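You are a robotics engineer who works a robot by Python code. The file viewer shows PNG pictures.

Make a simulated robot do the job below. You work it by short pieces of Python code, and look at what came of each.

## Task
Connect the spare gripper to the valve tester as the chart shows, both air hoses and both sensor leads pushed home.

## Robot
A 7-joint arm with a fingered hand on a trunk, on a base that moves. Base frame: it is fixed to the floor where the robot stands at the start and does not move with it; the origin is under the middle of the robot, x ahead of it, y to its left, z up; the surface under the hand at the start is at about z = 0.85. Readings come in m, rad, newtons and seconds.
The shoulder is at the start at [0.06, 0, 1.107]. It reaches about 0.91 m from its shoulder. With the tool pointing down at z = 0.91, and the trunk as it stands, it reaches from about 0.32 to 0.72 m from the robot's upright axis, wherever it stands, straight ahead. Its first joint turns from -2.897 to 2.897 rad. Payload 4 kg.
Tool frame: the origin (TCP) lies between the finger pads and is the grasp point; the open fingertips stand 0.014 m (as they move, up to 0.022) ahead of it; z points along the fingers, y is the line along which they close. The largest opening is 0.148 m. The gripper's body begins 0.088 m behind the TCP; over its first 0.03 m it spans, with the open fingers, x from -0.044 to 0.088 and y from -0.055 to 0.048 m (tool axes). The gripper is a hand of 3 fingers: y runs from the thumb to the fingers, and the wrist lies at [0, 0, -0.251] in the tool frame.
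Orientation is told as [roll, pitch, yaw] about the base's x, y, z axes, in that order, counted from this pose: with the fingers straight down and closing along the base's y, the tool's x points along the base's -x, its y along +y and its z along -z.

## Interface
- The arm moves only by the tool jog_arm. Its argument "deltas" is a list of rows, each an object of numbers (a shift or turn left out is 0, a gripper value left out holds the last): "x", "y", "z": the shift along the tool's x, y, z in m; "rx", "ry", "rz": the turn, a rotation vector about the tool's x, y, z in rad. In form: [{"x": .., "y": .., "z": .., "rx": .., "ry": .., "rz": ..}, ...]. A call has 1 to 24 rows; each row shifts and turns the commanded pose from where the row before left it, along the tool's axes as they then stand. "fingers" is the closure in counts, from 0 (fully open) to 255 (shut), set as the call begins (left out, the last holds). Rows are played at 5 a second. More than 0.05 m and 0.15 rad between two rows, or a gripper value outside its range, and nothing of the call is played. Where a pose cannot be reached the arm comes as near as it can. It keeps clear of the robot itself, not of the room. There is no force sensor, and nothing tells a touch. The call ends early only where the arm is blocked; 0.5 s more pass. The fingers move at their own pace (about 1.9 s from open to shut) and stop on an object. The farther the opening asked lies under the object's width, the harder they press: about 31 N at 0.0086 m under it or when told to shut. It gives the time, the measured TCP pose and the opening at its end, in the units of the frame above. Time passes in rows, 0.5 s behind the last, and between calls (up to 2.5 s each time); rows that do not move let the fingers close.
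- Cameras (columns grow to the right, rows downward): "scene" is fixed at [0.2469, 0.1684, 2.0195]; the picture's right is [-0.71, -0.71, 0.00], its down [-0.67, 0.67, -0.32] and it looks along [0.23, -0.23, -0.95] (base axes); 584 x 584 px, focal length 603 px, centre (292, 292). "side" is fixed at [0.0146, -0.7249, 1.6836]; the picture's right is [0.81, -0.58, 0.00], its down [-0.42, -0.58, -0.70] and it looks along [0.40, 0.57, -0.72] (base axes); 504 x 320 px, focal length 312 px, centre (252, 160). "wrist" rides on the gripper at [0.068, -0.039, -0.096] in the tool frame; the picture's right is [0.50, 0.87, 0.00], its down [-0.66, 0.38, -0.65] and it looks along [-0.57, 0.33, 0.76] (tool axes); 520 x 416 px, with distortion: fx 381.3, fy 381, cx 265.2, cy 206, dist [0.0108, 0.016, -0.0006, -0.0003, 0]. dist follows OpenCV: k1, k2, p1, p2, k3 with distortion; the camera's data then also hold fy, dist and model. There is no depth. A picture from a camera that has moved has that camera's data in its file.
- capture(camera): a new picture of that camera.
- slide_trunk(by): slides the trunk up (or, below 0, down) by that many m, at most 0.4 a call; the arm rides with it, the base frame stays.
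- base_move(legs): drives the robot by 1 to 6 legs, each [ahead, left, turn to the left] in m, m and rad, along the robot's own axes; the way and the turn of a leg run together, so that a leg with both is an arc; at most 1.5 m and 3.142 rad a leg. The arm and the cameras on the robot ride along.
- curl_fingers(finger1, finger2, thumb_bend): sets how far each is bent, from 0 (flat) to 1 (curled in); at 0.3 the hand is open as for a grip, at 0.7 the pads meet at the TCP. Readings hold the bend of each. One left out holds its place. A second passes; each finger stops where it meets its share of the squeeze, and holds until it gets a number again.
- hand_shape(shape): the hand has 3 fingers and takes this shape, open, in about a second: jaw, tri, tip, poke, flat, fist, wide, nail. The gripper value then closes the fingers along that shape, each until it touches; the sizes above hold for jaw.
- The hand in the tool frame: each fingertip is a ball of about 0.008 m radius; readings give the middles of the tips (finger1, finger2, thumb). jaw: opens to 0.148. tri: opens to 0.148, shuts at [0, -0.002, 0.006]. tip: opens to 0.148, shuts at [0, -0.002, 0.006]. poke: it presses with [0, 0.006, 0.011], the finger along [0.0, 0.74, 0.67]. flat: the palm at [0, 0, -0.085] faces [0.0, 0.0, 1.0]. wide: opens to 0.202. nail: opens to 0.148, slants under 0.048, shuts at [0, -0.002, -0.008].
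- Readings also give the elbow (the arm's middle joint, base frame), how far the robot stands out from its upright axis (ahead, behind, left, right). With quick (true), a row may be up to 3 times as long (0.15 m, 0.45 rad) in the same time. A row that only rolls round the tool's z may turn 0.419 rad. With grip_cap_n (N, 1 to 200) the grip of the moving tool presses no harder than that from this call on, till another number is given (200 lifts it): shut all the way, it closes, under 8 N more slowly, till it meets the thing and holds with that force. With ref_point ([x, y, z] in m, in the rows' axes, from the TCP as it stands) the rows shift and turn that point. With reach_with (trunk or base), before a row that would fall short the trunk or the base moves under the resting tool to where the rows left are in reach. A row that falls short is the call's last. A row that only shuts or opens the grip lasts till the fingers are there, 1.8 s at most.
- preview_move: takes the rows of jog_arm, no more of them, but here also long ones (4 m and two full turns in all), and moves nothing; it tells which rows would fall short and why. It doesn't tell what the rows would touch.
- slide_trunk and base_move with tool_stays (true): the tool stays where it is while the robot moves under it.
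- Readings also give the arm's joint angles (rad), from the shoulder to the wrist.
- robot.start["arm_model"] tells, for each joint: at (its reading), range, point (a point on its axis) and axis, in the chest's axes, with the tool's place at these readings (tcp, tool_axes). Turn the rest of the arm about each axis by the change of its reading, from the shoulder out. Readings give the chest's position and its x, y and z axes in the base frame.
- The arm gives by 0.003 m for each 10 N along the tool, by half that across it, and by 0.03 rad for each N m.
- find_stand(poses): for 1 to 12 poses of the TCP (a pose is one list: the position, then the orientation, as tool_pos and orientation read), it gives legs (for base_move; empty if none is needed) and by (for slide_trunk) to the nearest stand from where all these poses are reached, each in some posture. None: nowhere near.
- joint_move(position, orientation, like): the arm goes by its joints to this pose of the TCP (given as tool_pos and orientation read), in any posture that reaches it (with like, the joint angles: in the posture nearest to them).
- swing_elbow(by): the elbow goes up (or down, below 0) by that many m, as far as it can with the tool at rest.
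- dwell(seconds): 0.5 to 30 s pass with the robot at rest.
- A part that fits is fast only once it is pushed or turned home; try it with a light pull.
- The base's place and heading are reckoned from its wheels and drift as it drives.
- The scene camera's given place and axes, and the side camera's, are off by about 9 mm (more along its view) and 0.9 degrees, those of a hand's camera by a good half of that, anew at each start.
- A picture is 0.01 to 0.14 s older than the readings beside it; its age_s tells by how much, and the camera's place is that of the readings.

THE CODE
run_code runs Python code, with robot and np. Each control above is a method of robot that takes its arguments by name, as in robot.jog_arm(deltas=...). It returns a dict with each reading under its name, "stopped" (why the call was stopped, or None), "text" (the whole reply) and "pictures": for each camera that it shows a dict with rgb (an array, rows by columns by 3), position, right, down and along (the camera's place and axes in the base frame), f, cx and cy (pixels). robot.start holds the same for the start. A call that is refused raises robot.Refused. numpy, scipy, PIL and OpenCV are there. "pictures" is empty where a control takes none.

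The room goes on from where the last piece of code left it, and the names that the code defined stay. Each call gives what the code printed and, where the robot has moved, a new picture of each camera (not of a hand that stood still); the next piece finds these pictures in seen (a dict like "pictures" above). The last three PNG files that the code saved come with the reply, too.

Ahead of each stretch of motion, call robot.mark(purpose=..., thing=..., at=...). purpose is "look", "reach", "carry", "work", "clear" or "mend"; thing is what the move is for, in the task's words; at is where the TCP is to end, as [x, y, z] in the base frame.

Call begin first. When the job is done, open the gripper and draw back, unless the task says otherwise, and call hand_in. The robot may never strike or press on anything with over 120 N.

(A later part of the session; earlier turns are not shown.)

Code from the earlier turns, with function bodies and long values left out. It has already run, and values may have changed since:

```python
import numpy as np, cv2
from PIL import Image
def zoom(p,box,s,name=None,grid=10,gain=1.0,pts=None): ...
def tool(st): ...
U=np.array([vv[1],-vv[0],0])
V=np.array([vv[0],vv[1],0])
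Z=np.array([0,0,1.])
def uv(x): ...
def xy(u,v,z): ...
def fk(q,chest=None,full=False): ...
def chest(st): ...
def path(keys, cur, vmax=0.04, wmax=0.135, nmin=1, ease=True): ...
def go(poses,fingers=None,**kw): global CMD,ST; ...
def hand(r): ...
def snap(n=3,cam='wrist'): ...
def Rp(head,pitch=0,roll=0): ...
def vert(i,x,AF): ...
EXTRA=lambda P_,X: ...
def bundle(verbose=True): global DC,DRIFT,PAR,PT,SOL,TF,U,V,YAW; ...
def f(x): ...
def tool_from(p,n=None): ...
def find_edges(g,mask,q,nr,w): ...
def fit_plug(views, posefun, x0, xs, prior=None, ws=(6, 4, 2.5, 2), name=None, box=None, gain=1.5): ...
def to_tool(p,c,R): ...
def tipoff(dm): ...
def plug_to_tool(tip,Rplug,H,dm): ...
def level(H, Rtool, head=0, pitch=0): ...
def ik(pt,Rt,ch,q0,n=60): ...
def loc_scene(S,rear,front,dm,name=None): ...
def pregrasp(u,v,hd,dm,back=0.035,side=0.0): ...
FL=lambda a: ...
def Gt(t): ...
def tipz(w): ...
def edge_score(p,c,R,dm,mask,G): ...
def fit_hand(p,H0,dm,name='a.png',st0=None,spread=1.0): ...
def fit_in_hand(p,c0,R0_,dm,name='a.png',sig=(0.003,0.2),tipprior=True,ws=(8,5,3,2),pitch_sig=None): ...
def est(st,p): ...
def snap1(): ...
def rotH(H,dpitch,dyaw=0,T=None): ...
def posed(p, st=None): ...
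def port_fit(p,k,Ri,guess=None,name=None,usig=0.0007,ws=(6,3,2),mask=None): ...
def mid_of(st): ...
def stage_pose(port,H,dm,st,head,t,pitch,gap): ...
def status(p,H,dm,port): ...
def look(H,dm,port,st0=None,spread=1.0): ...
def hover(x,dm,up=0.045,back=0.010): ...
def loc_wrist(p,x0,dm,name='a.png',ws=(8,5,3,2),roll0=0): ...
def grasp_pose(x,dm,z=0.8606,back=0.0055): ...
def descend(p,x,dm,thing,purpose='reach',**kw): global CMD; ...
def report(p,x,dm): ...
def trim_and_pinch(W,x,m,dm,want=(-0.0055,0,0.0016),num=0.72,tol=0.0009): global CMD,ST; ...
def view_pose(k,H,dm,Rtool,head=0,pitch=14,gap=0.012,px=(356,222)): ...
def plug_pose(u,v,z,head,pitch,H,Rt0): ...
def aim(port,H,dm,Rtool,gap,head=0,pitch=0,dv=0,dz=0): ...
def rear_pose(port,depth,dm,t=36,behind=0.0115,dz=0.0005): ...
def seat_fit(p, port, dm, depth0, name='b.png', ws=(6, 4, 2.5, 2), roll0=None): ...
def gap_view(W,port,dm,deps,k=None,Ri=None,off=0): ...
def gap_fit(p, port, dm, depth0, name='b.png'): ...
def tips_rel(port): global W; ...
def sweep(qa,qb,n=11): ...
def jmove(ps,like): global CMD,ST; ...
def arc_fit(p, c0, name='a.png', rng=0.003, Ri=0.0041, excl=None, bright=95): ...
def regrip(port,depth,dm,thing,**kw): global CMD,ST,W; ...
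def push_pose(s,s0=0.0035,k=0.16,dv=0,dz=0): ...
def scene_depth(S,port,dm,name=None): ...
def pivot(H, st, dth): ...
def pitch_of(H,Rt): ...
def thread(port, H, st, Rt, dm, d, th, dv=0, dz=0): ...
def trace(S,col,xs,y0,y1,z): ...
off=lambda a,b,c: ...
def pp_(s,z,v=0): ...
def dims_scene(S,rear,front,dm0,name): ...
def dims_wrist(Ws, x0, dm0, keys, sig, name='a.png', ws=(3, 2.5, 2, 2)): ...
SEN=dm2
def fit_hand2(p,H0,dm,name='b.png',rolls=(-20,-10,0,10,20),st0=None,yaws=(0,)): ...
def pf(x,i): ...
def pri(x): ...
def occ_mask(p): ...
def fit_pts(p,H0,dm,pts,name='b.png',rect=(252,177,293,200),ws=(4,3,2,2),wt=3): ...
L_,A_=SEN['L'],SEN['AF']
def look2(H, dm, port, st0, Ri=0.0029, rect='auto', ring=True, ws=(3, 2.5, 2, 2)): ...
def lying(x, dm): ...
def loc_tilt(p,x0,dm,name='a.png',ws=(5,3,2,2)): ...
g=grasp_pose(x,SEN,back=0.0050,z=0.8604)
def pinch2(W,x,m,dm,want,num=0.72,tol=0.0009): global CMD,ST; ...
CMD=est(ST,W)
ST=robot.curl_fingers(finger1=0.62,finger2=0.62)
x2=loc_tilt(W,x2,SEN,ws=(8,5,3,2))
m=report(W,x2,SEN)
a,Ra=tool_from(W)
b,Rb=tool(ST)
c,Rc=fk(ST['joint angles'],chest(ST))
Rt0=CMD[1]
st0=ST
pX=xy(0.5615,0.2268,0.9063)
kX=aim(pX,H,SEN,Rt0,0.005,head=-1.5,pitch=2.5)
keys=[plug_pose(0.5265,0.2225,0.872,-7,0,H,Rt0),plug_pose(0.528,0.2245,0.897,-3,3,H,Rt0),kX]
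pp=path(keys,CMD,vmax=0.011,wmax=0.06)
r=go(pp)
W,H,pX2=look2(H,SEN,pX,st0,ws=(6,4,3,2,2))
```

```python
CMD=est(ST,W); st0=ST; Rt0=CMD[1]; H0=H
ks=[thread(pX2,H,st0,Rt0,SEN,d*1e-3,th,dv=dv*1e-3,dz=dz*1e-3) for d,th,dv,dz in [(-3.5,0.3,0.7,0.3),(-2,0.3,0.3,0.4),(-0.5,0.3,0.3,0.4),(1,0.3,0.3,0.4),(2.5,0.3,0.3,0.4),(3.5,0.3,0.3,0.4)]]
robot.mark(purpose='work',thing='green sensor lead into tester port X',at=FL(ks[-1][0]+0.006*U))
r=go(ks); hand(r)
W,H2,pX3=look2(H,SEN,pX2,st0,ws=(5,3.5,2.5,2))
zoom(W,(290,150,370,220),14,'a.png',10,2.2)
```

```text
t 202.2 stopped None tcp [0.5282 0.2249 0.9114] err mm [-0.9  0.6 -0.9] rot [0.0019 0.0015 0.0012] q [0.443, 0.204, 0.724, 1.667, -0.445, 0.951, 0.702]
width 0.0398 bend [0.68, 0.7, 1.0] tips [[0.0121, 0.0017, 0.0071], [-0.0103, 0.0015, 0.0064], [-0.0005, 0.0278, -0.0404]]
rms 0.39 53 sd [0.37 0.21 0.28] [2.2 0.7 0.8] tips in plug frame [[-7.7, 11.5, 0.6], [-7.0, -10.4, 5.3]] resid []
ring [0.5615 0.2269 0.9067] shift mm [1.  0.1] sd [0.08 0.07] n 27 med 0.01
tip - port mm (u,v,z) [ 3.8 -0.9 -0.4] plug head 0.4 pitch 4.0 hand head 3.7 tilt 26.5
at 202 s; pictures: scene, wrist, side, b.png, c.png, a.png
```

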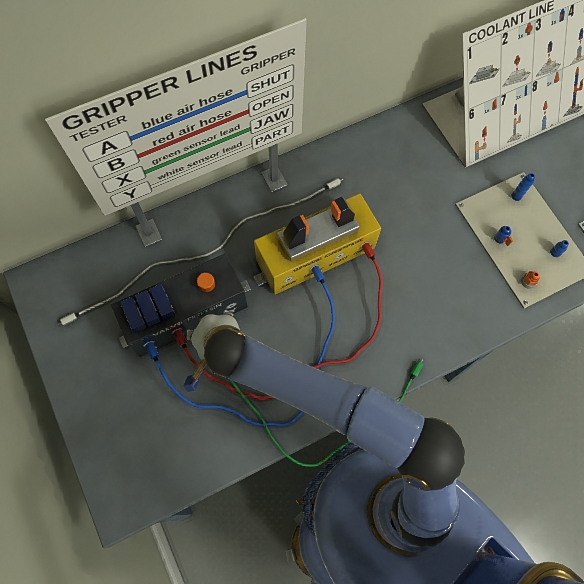

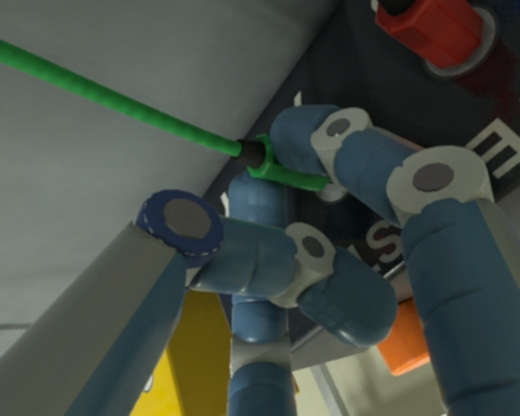

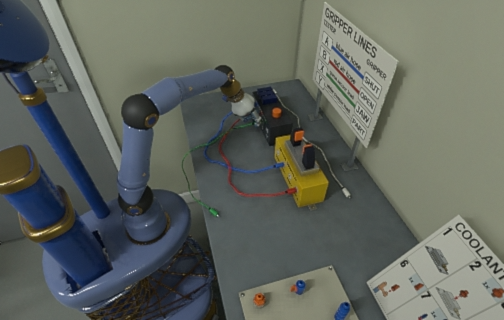

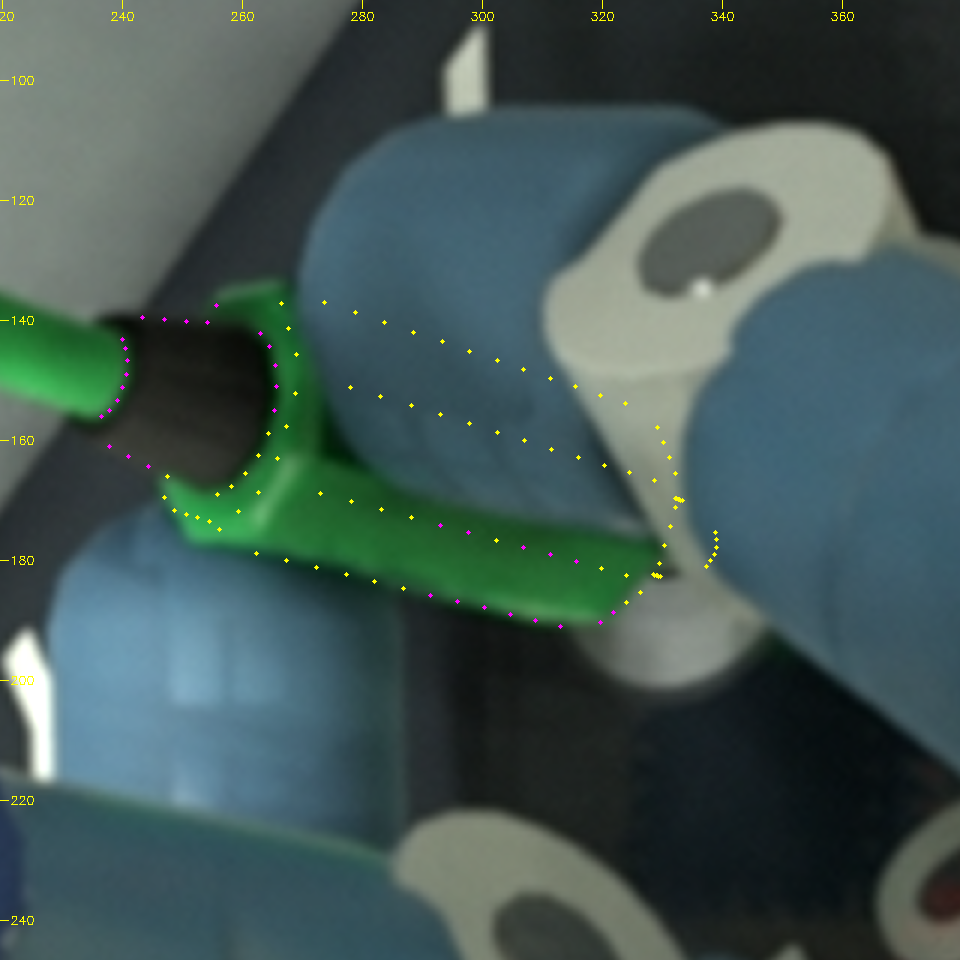

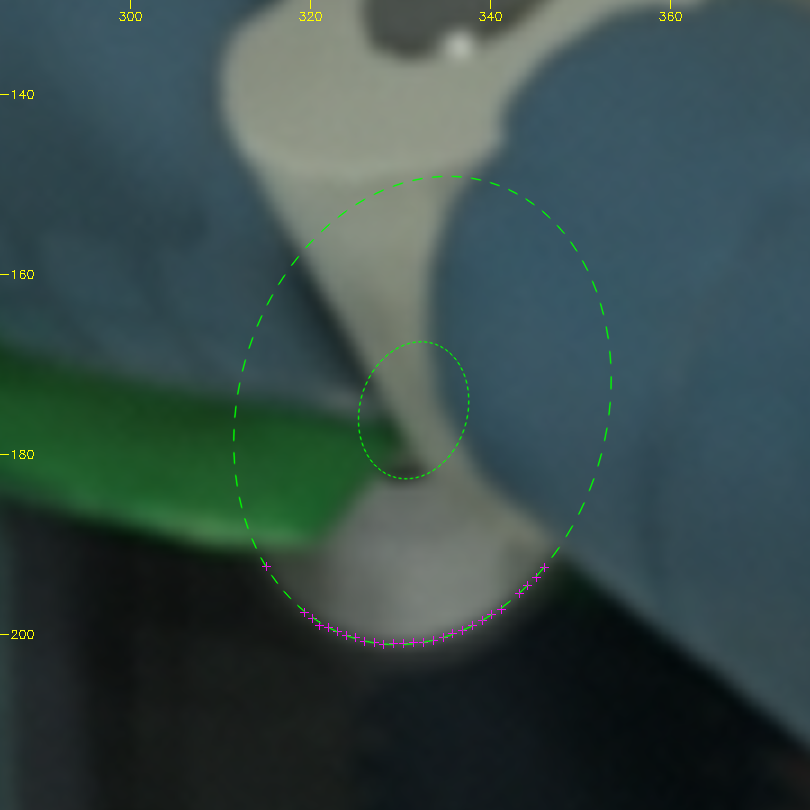

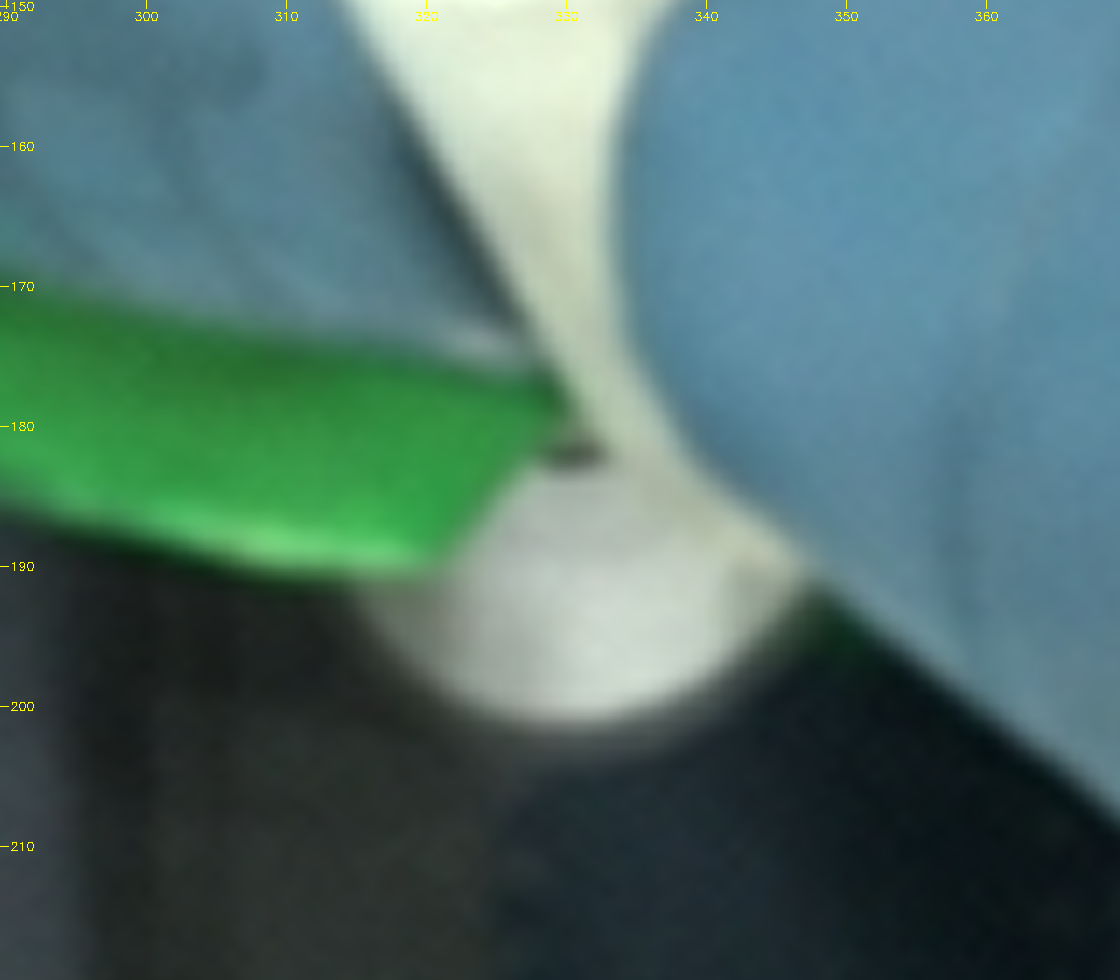

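```python
zoom(W,(220,115,360,215),8,'a.png',10,2.0)
pts=[(vert(2,L_/2,A_),np.array([320.8,189.6])),(vert(1,L_/2,A_),np.array([329.7,177.8]))]
Hc=fit_pts(W,(H0[0]+[0,-0.001,0.001],H0[1]),SEN,pts,rect=(252,174,293,200),ws=(6,4,3,2,2)); status(W,Hc,SEN,pX3)
```

```text
rms 0.43 70 sd [0.31 0.18 0.25] [1.1 0.4 0.3] tips in plug frame [[-7.7, 10.9, 3.6], [-6.7, -11.5, 2.4]] resid [[-0.4, -0.1], [0.3, 0.1]]
tip - port mm (u,v,z) [ 3.6 -1.1 -1.1] plug head -0.1 pitch 2.6 hand head 3.7 tilt 26.5
at 202 s; pictures: a.png, b.png
```

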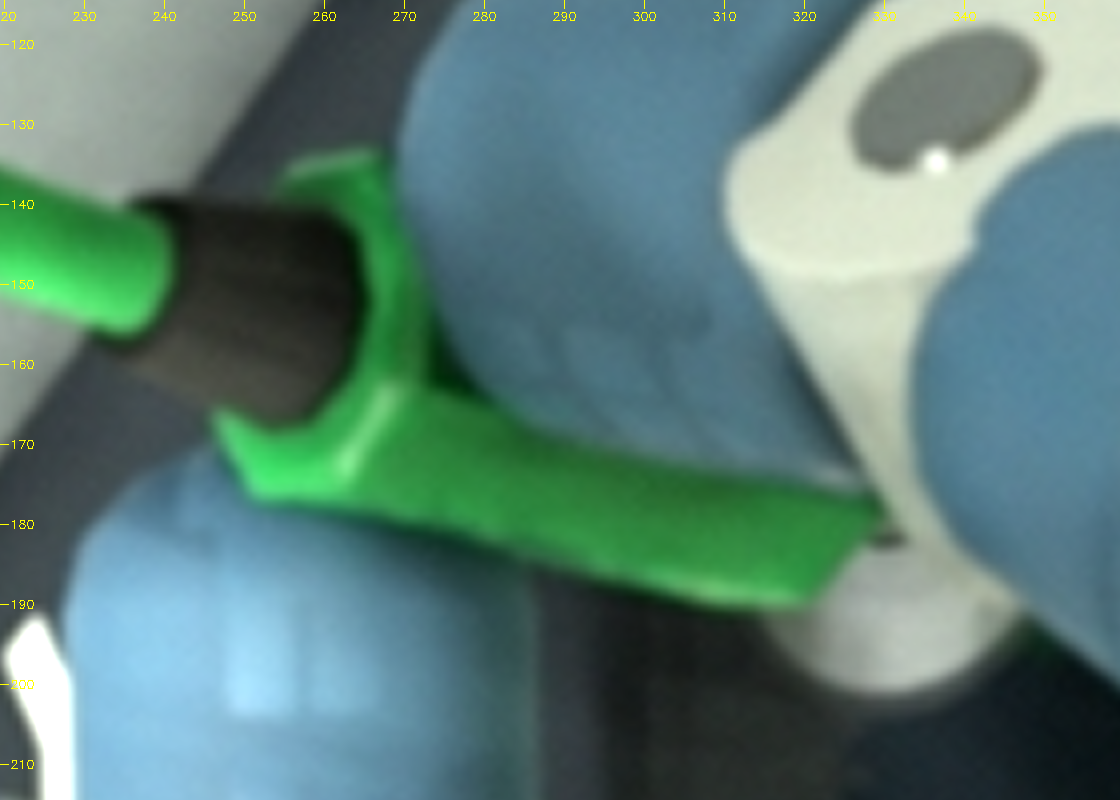

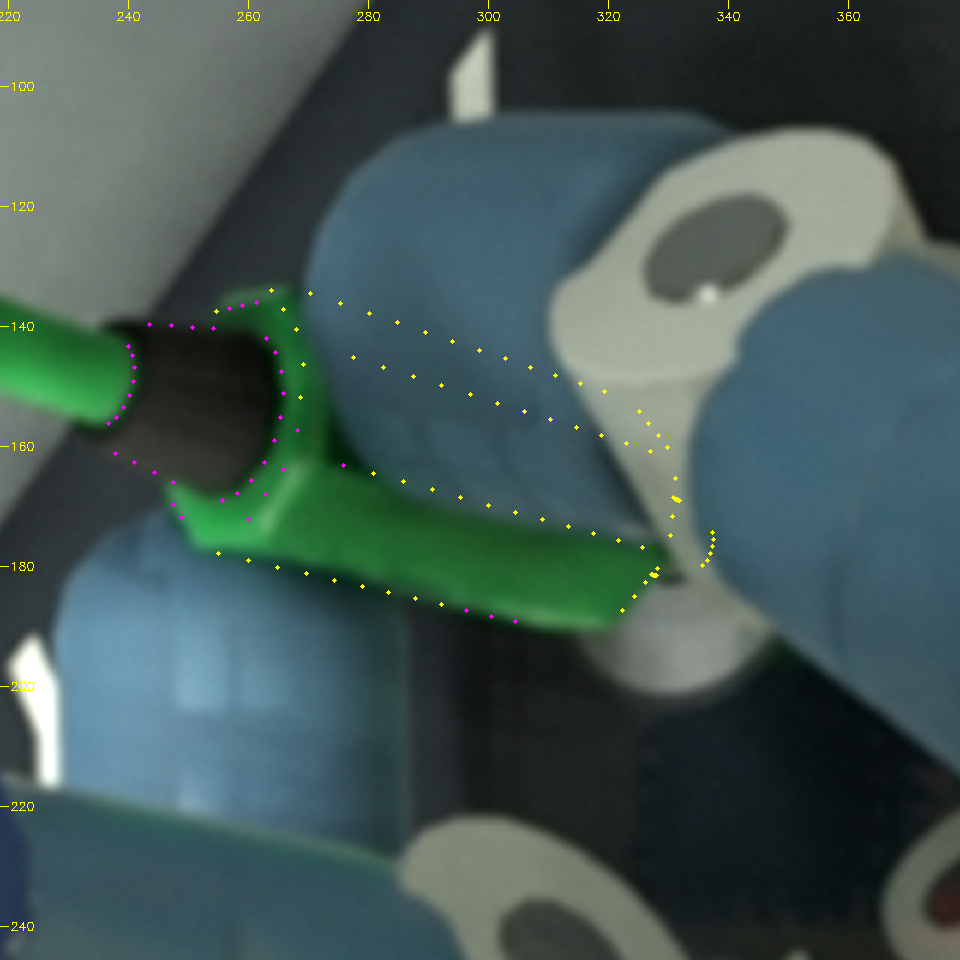

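```python
Wx1=W; st0=ST; c0=CMD
r=go([(c0[0]+0.001*U,c0[1]),(c0[0]+0.002*U,c0[1])]); hand(r)
W=snap(2)
Image.fromarray(np.vstack([zoom(Wx1,(215,115,365,210),6,None,10,2.0),zoom(W,(215,115,365,210),6,None,10,2.0)])).save('a.png')
Hd=fit_pts(W,Hc,SEN,[],rect=(252,174,293,200),ws=(4,3,2,2)); pX4=arc_fit(W,pX3,name=None,Ri=0.0029,rng=0.0015); status(W,Hd,SEN,pX4)
```

```text
t 203.0 stopped None tcp [0.5282 0.2263 0.9114] err mm [-2.8  2.  -0.9] rot [0.0017 0.0045 0.0011] q [0.442, 0.209, 0.723, 1.665, -0.449, 0.951, 0.703]
width 0.0403 bend [0.68, 0.7, 1.0] tips [[0.0121, 0.001, 0.0067], [-0.0088, -0.0009, 0.0059], [-0.0005, 0.0278, -0.0404]]
rms 0.68 60 sd [0.33 0.21 0.35] [1.7 1.3 0.8] tips in plug frame [[-6.8, 10.4, 2.4], [-7.8, -10.6, 1.7]] resid []
ring [0.5615 0.2274 0.906 ] shift mm [ 0.5 -0.7] sd [0.11 0.09] n 23 med 0.01
tip - port mm (u,v,z) [2.6 0.2 0.7] plug head 0.6 pitch 5.0 hand head 3.7 tilt 26.4
at 203 s; pictures: scene, wrist, side, a.png, b.png
```

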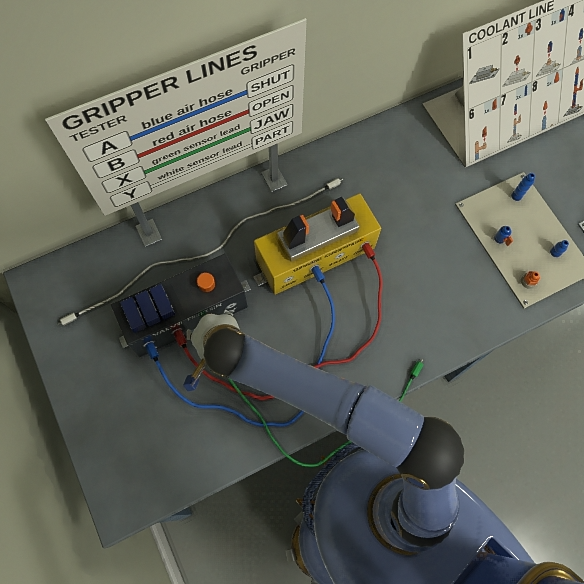

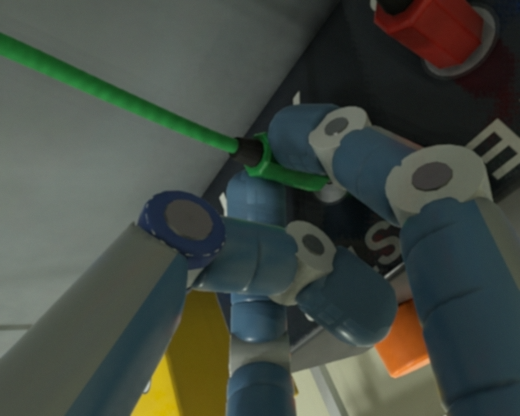

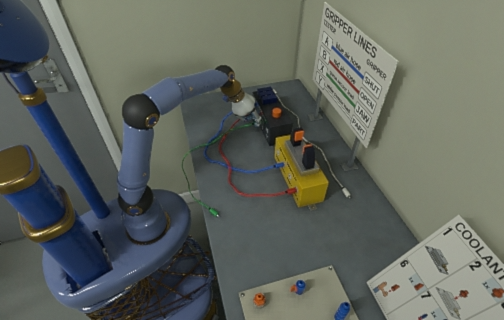

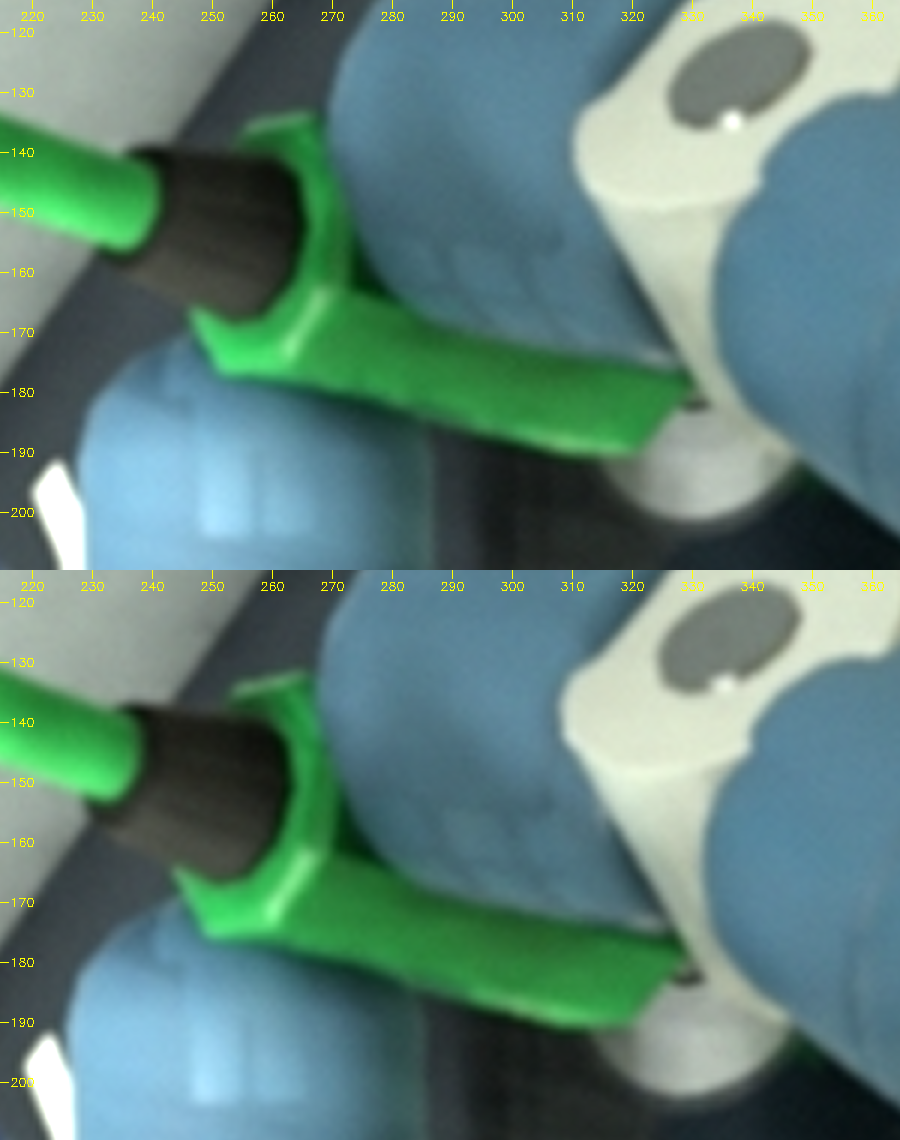

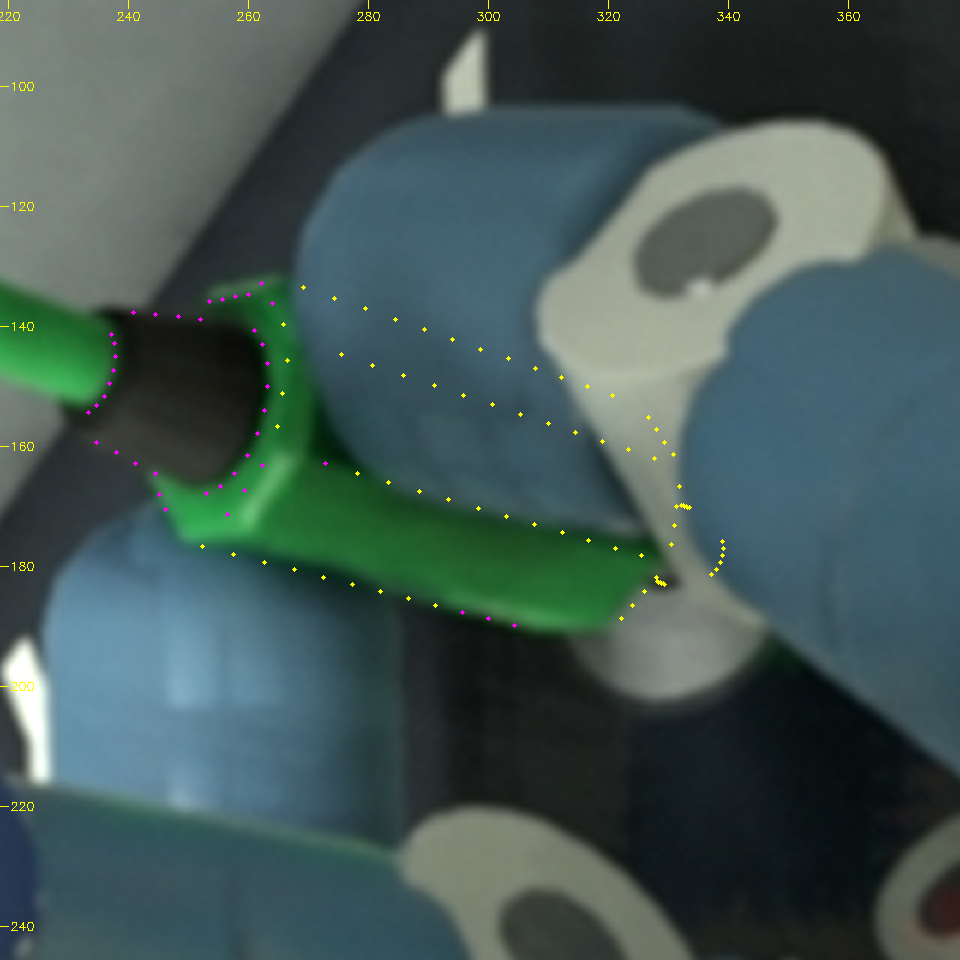

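```python
Wx2=W; st0=ST; c0=CMD
r=go([(c0[0]+0.0005*U+0.001*Z,c0[1]),(c0[0]+0.0012*U+0.0018*Z,c0[1]),(c0[0]+0.002*U+0.0022*Z,c0[1])]); hand(r)
W=snap(2)
Image.fromarray(np.vstack([zoom(Wx2,(215,115,365,210),6,None,10,2.0),zoom(W,(215,115,365,210),6,None,10,2.0)])).save('a.png')
Hd=fit_pts(W,Hd,SEN,[],rect=(252,174,293,200),ws=(4,3,2,2)); pX4=arc_fit(W,pX3,name=None,Ri=0.0029,rng=0.0015); status(W,Hd,SEN,pX4)
```

```text
t 203.9 stopped None tcp [0.5311 0.2258 0.9151] err mm [-1.9  1.6  0.6] rot [0.0017 0.0045 0.0011] q [0.438, 0.213, 0.721, 1.651, -0.449, 0.962, 0.7]
width 0.0405 bend [0.68, 0.7, 1.0] tips [[0.0121, 0.001, 0.0067], [-0.0092, 0.0001, 0.0045], [-0.0005, 0.0278, -0.0404]]
rms 0.52 63 sd [0.34 0.22 0.34] [1.6 1.1 0.7] tips in plug frame [[-6.7, 10.7, 3.0], [-6.6, -10.7, 4.0]] resid []
ring [0.5615 0.2271 0.9072] shift mm [0.2 0.5] sd [0.13 0.07] n 23 med 0.25
tip - port mm (u,v,z) [ 3.8 -0.8 -0.8] plug head -1.5 pitch 0.2 hand head 3.7 tilt 26.4
at 204 s; pictures: scene, wrist, side, a.png, b.png
```

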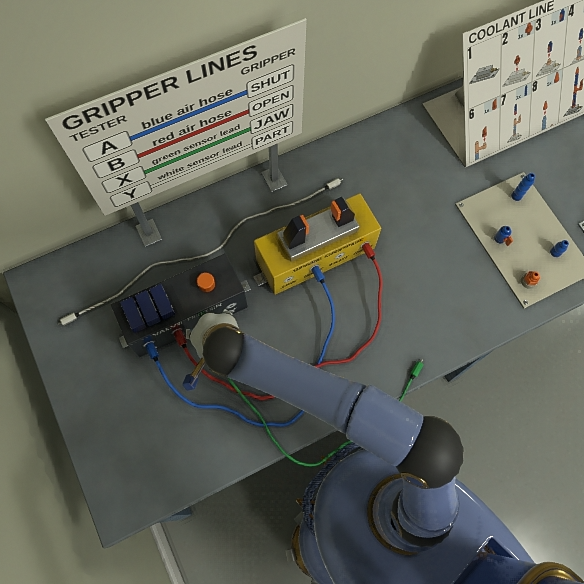

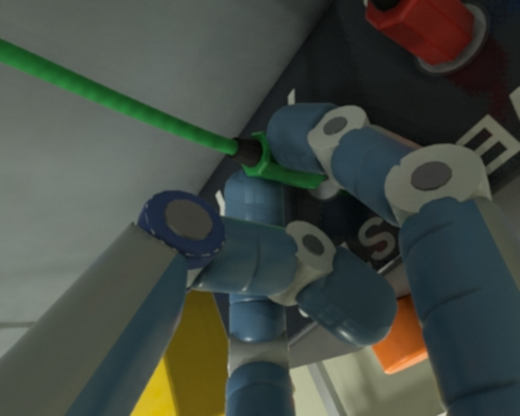

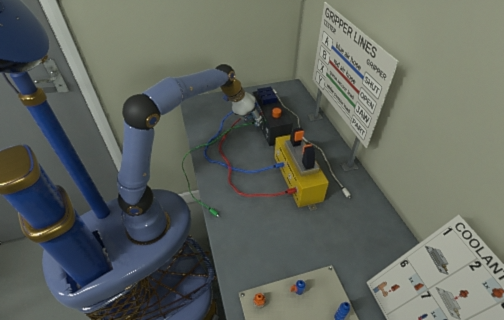

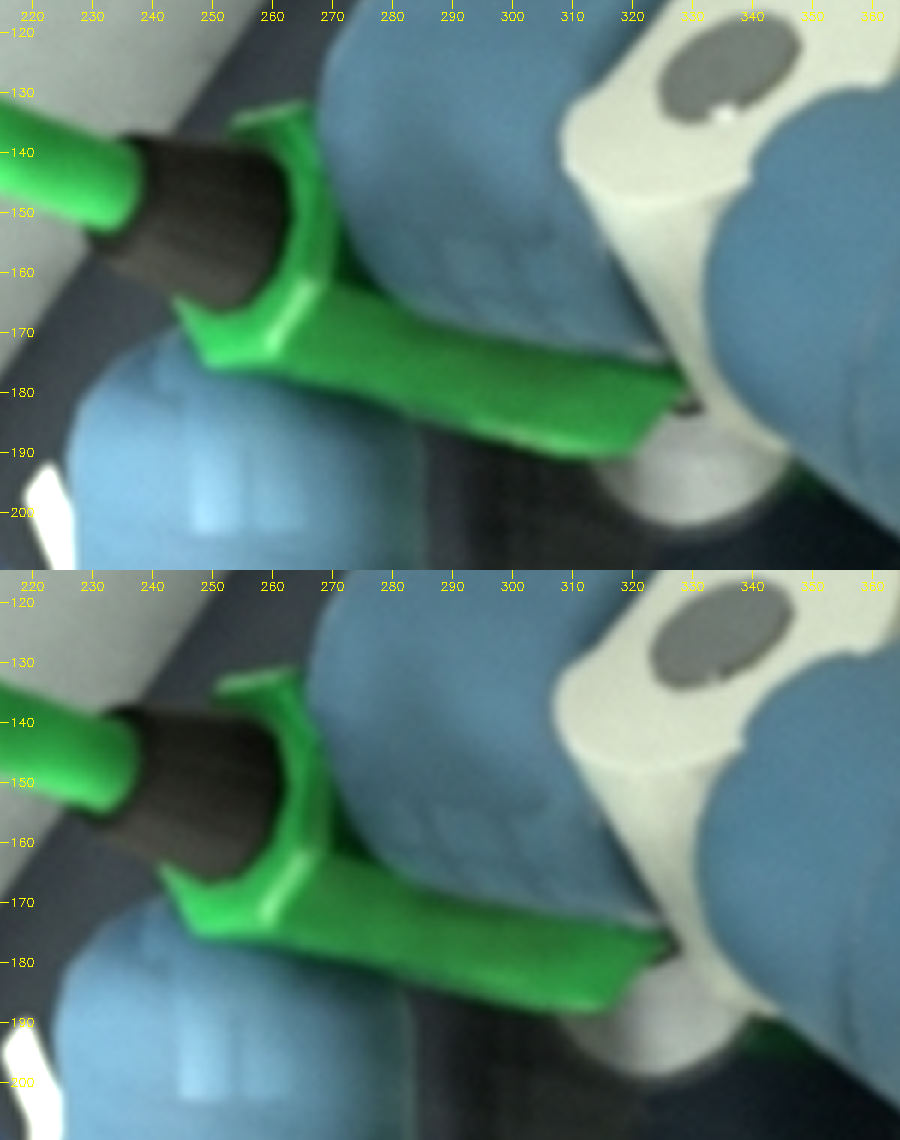

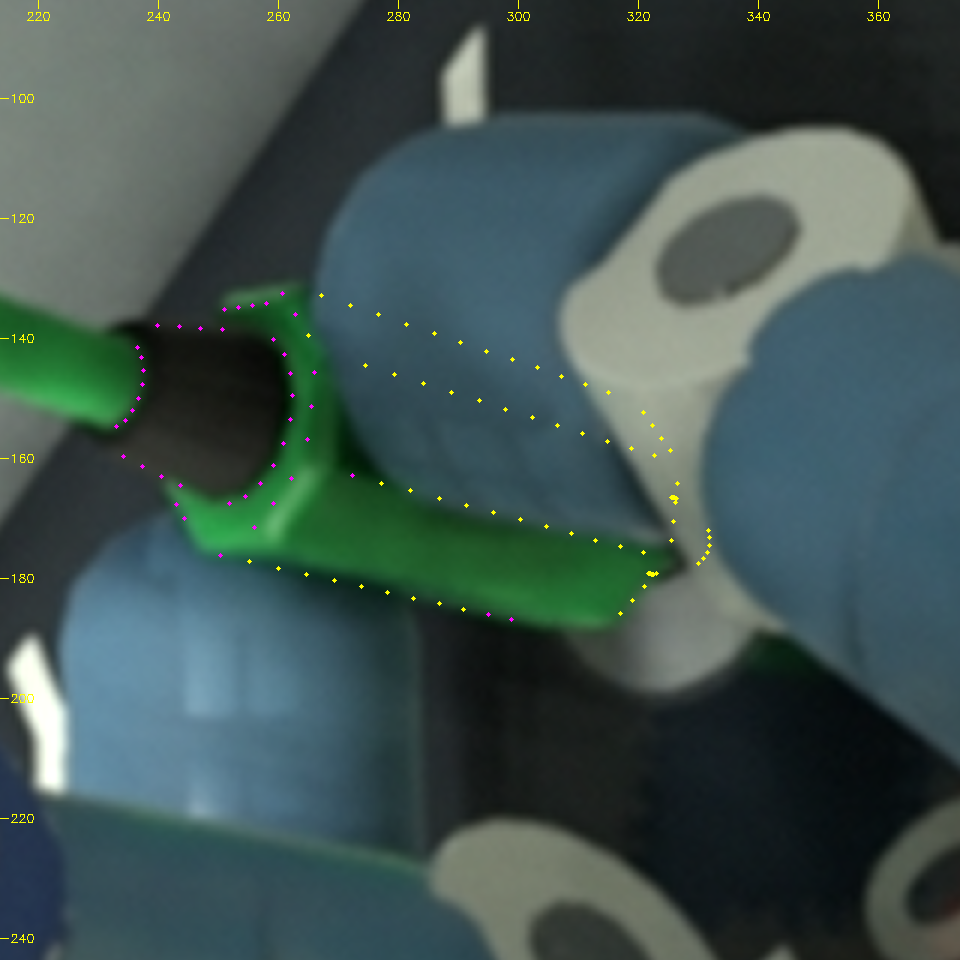

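```python
Wx3=W; st0=ST; c0=CMD
r=go([(c0[0]+0.0012*U-0.0003*V,c0[1]),(c0[0]+0.0025*U-0.0005*V,c0[1])]); hand(r)
W=snap(2)
Image.fromarray(np.vstack([zoom(Wx3,(215,115,365,210),6,None,10,2.0),zoom(W,(215,115,365,210),6,None,10,2.0)])).save('a.png')
Hd=fit_pts(W,Hd,SEN,[],rect=(250,174,291,200),ws=(4,3,2,2)); pX4=arc_fit(W,pX3,name=None,Ri=0.0029,rng=0.0015); status(W,Hd,SEN,pX4)
```

```text
t 204.7 stopped None tcp [0.5328 0.2249 0.9147] err mm [-2.7  1.1  0.2] rot [0.0016 0.0055 0.0031] q [0.442, 0.218, 0.721, 1.642, -0.445, 0.967, 0.689]
width 0.041 bend [0.68, 0.7, 1.0] tips [[0.0125, -0.0012, 0.0062], [-0.0094, -0.001, 0.0045], [-0.0005, 0.0278, -0.0404]]
rms 0.49 61 sd [0.39 0.23 0.32] [1.8 1.3 1. ] tips in plug frame [[-7.3, 11.0, 2.5], [-6.8, -10.9, 3.9]] resid []
ring [0.5615 0.2271 0.9069] shift mm [0.2 0.2] sd [0.14 0.08] n 23 med 0.28
tip - port mm (u,v,z) [ 4.5 -0.8 -0.5] plug head 0.7 pitch -1.1 hand head 3.8 tilt 26.2
at 205 s; pictures: scene, wrist, side, a.png, b.png
```

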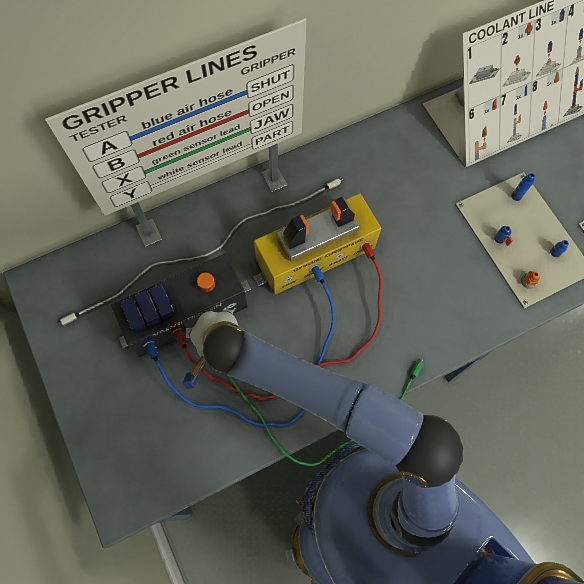

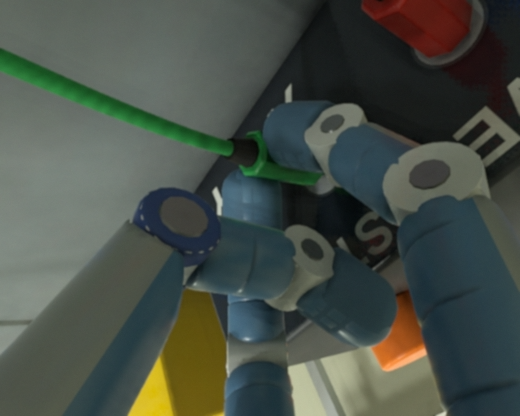

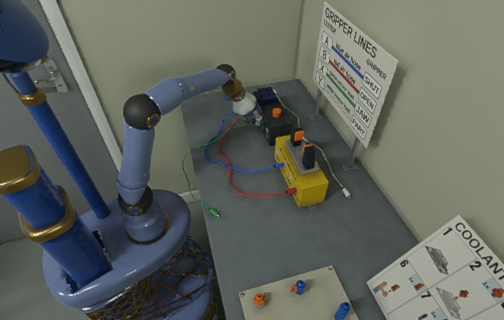

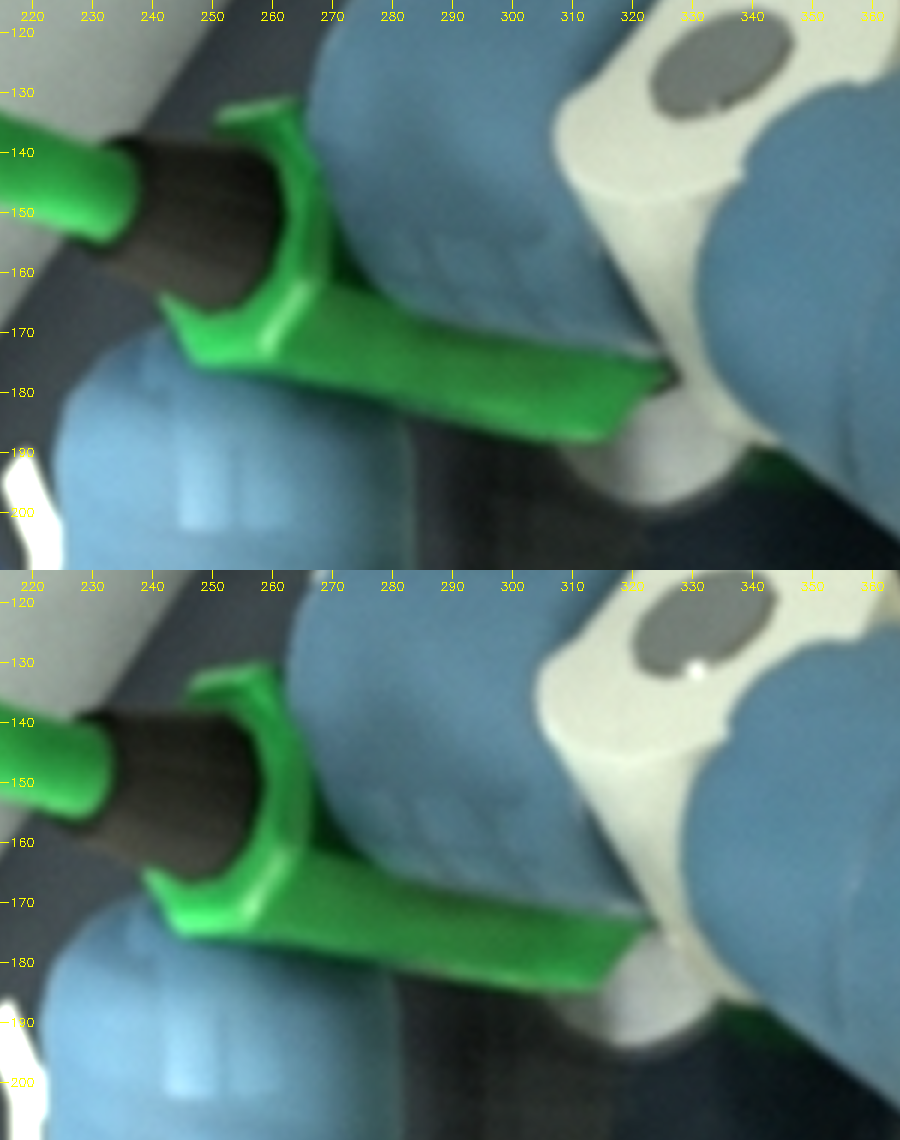

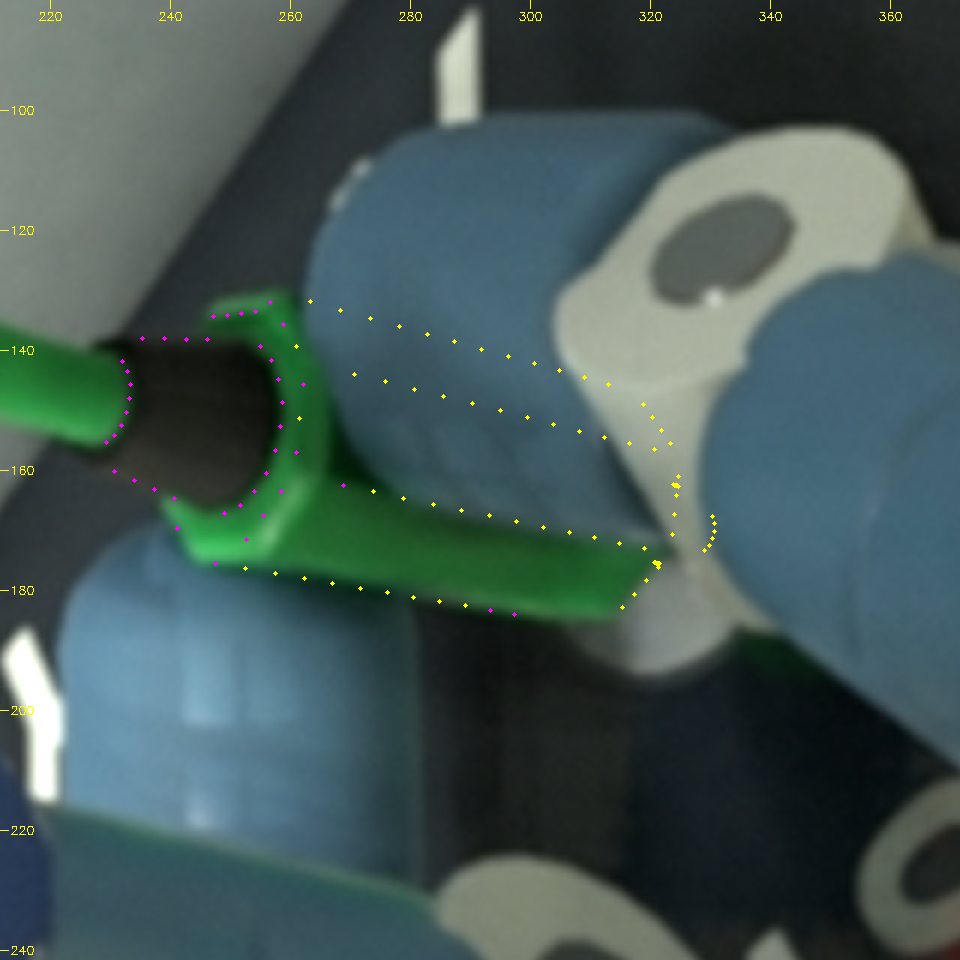

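```python
pX=xy(0.5615,0.2269,0.9066)
robot.mark(purpose='work',thing='green sensor lead: press home in X',at=FL(rear_pose(pX,0.0045,SEN)[0]))
ST=robot.curl_fingers(finger1=0.615,finger2=0.615); hand(ST)
W=snap(2); xs=gap_fit(W,pX,SEN,0.0045,name='c.png')
```

```text
width 0.0374 bend [0.61, 0.61, 1.0] tips [[0.0221, 0.0122, 0.0064], [-0.0218, 0.0117, 0.0058], [0.0004, 0.0279, -0.0386]]
depth mm 3.0 of 10.2 dv,dz [ 0.1 -0.3] head,pitch,roll [ 1.1 -4.  -1.5] rms 0.79 148 score 2.64
GAP mm 7.7 +- 0.2 dv,dz [ 0.4 -0.1] head,pitch [ 1.1 -4.4] ring pts 26 rms 0.78
at 206 s; pictures: scene, wrist, side, c.png
```

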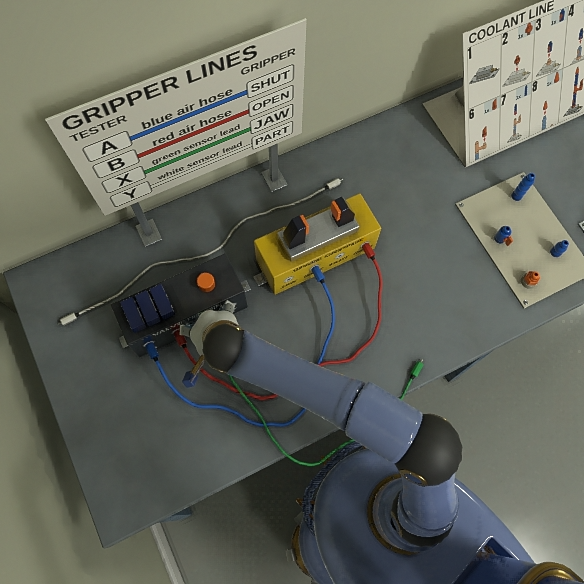

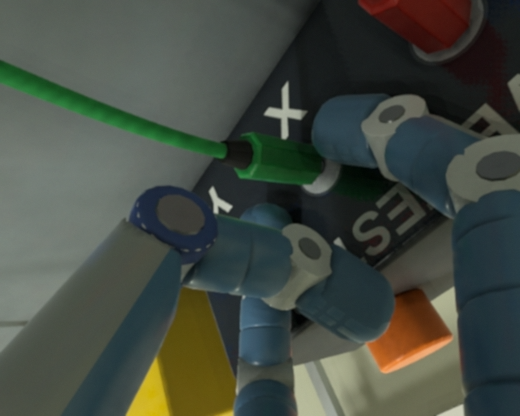

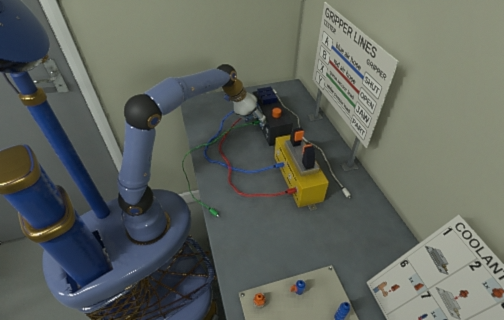

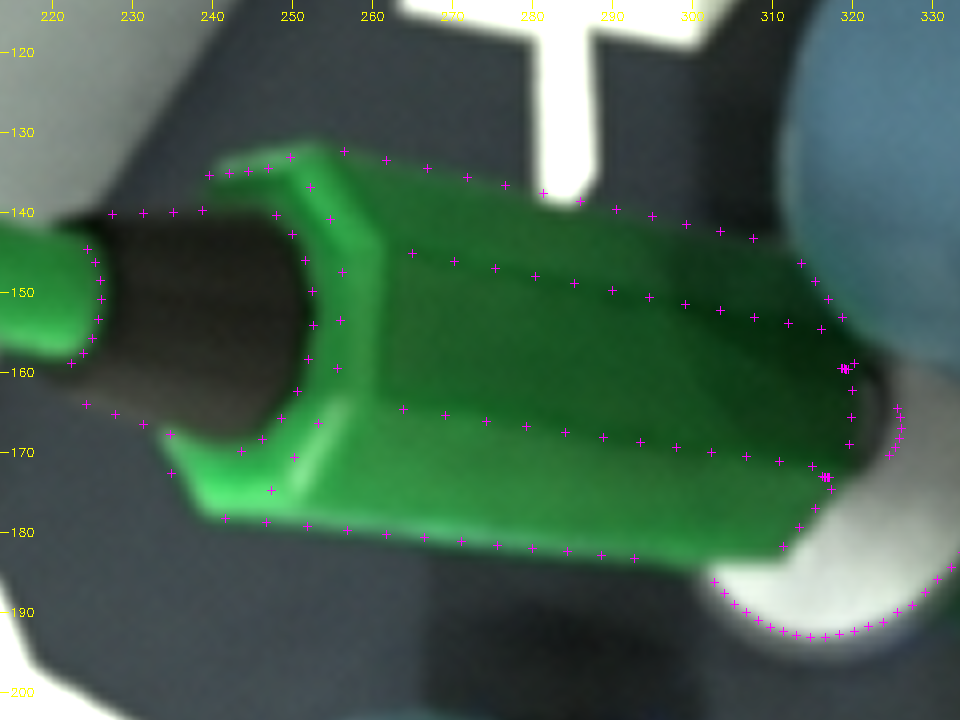

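```python
CMD=est(ST,W); k=rear_pose(pX,0.0028,SEN,dz=0.0028)
go(path([k],CMD,vmax=0.010,wmax=0.07))
W=snap(2); xs=seat_fit(W,pX,SEN,0.003,name='c.png')
pt,Rt=est(ST,W); print(np.round(uv(pt+Rt@np.array([0,0.005,0.007])-pX)*1e3,1))
```

```text
t 207.1 stopped None tcp [0.5031 0.2265 0.9123] err mm [-1.7 -0.4  0.2] rot [0.004  0.0053 0.0037] q [0.41, 0.045, 0.702, 1.885, -0.548, 0.761, 0.923]
depth mm 2.9 of 10.2 dv,dz [-1.  -0.4] head,pitch,roll [ 0.2 -2.5 -4.6] rms 0.66 115 score 2.92
[-49.1  -0.    3. ]
at 207 s; pictures: scene, wrist, side, c.png
```

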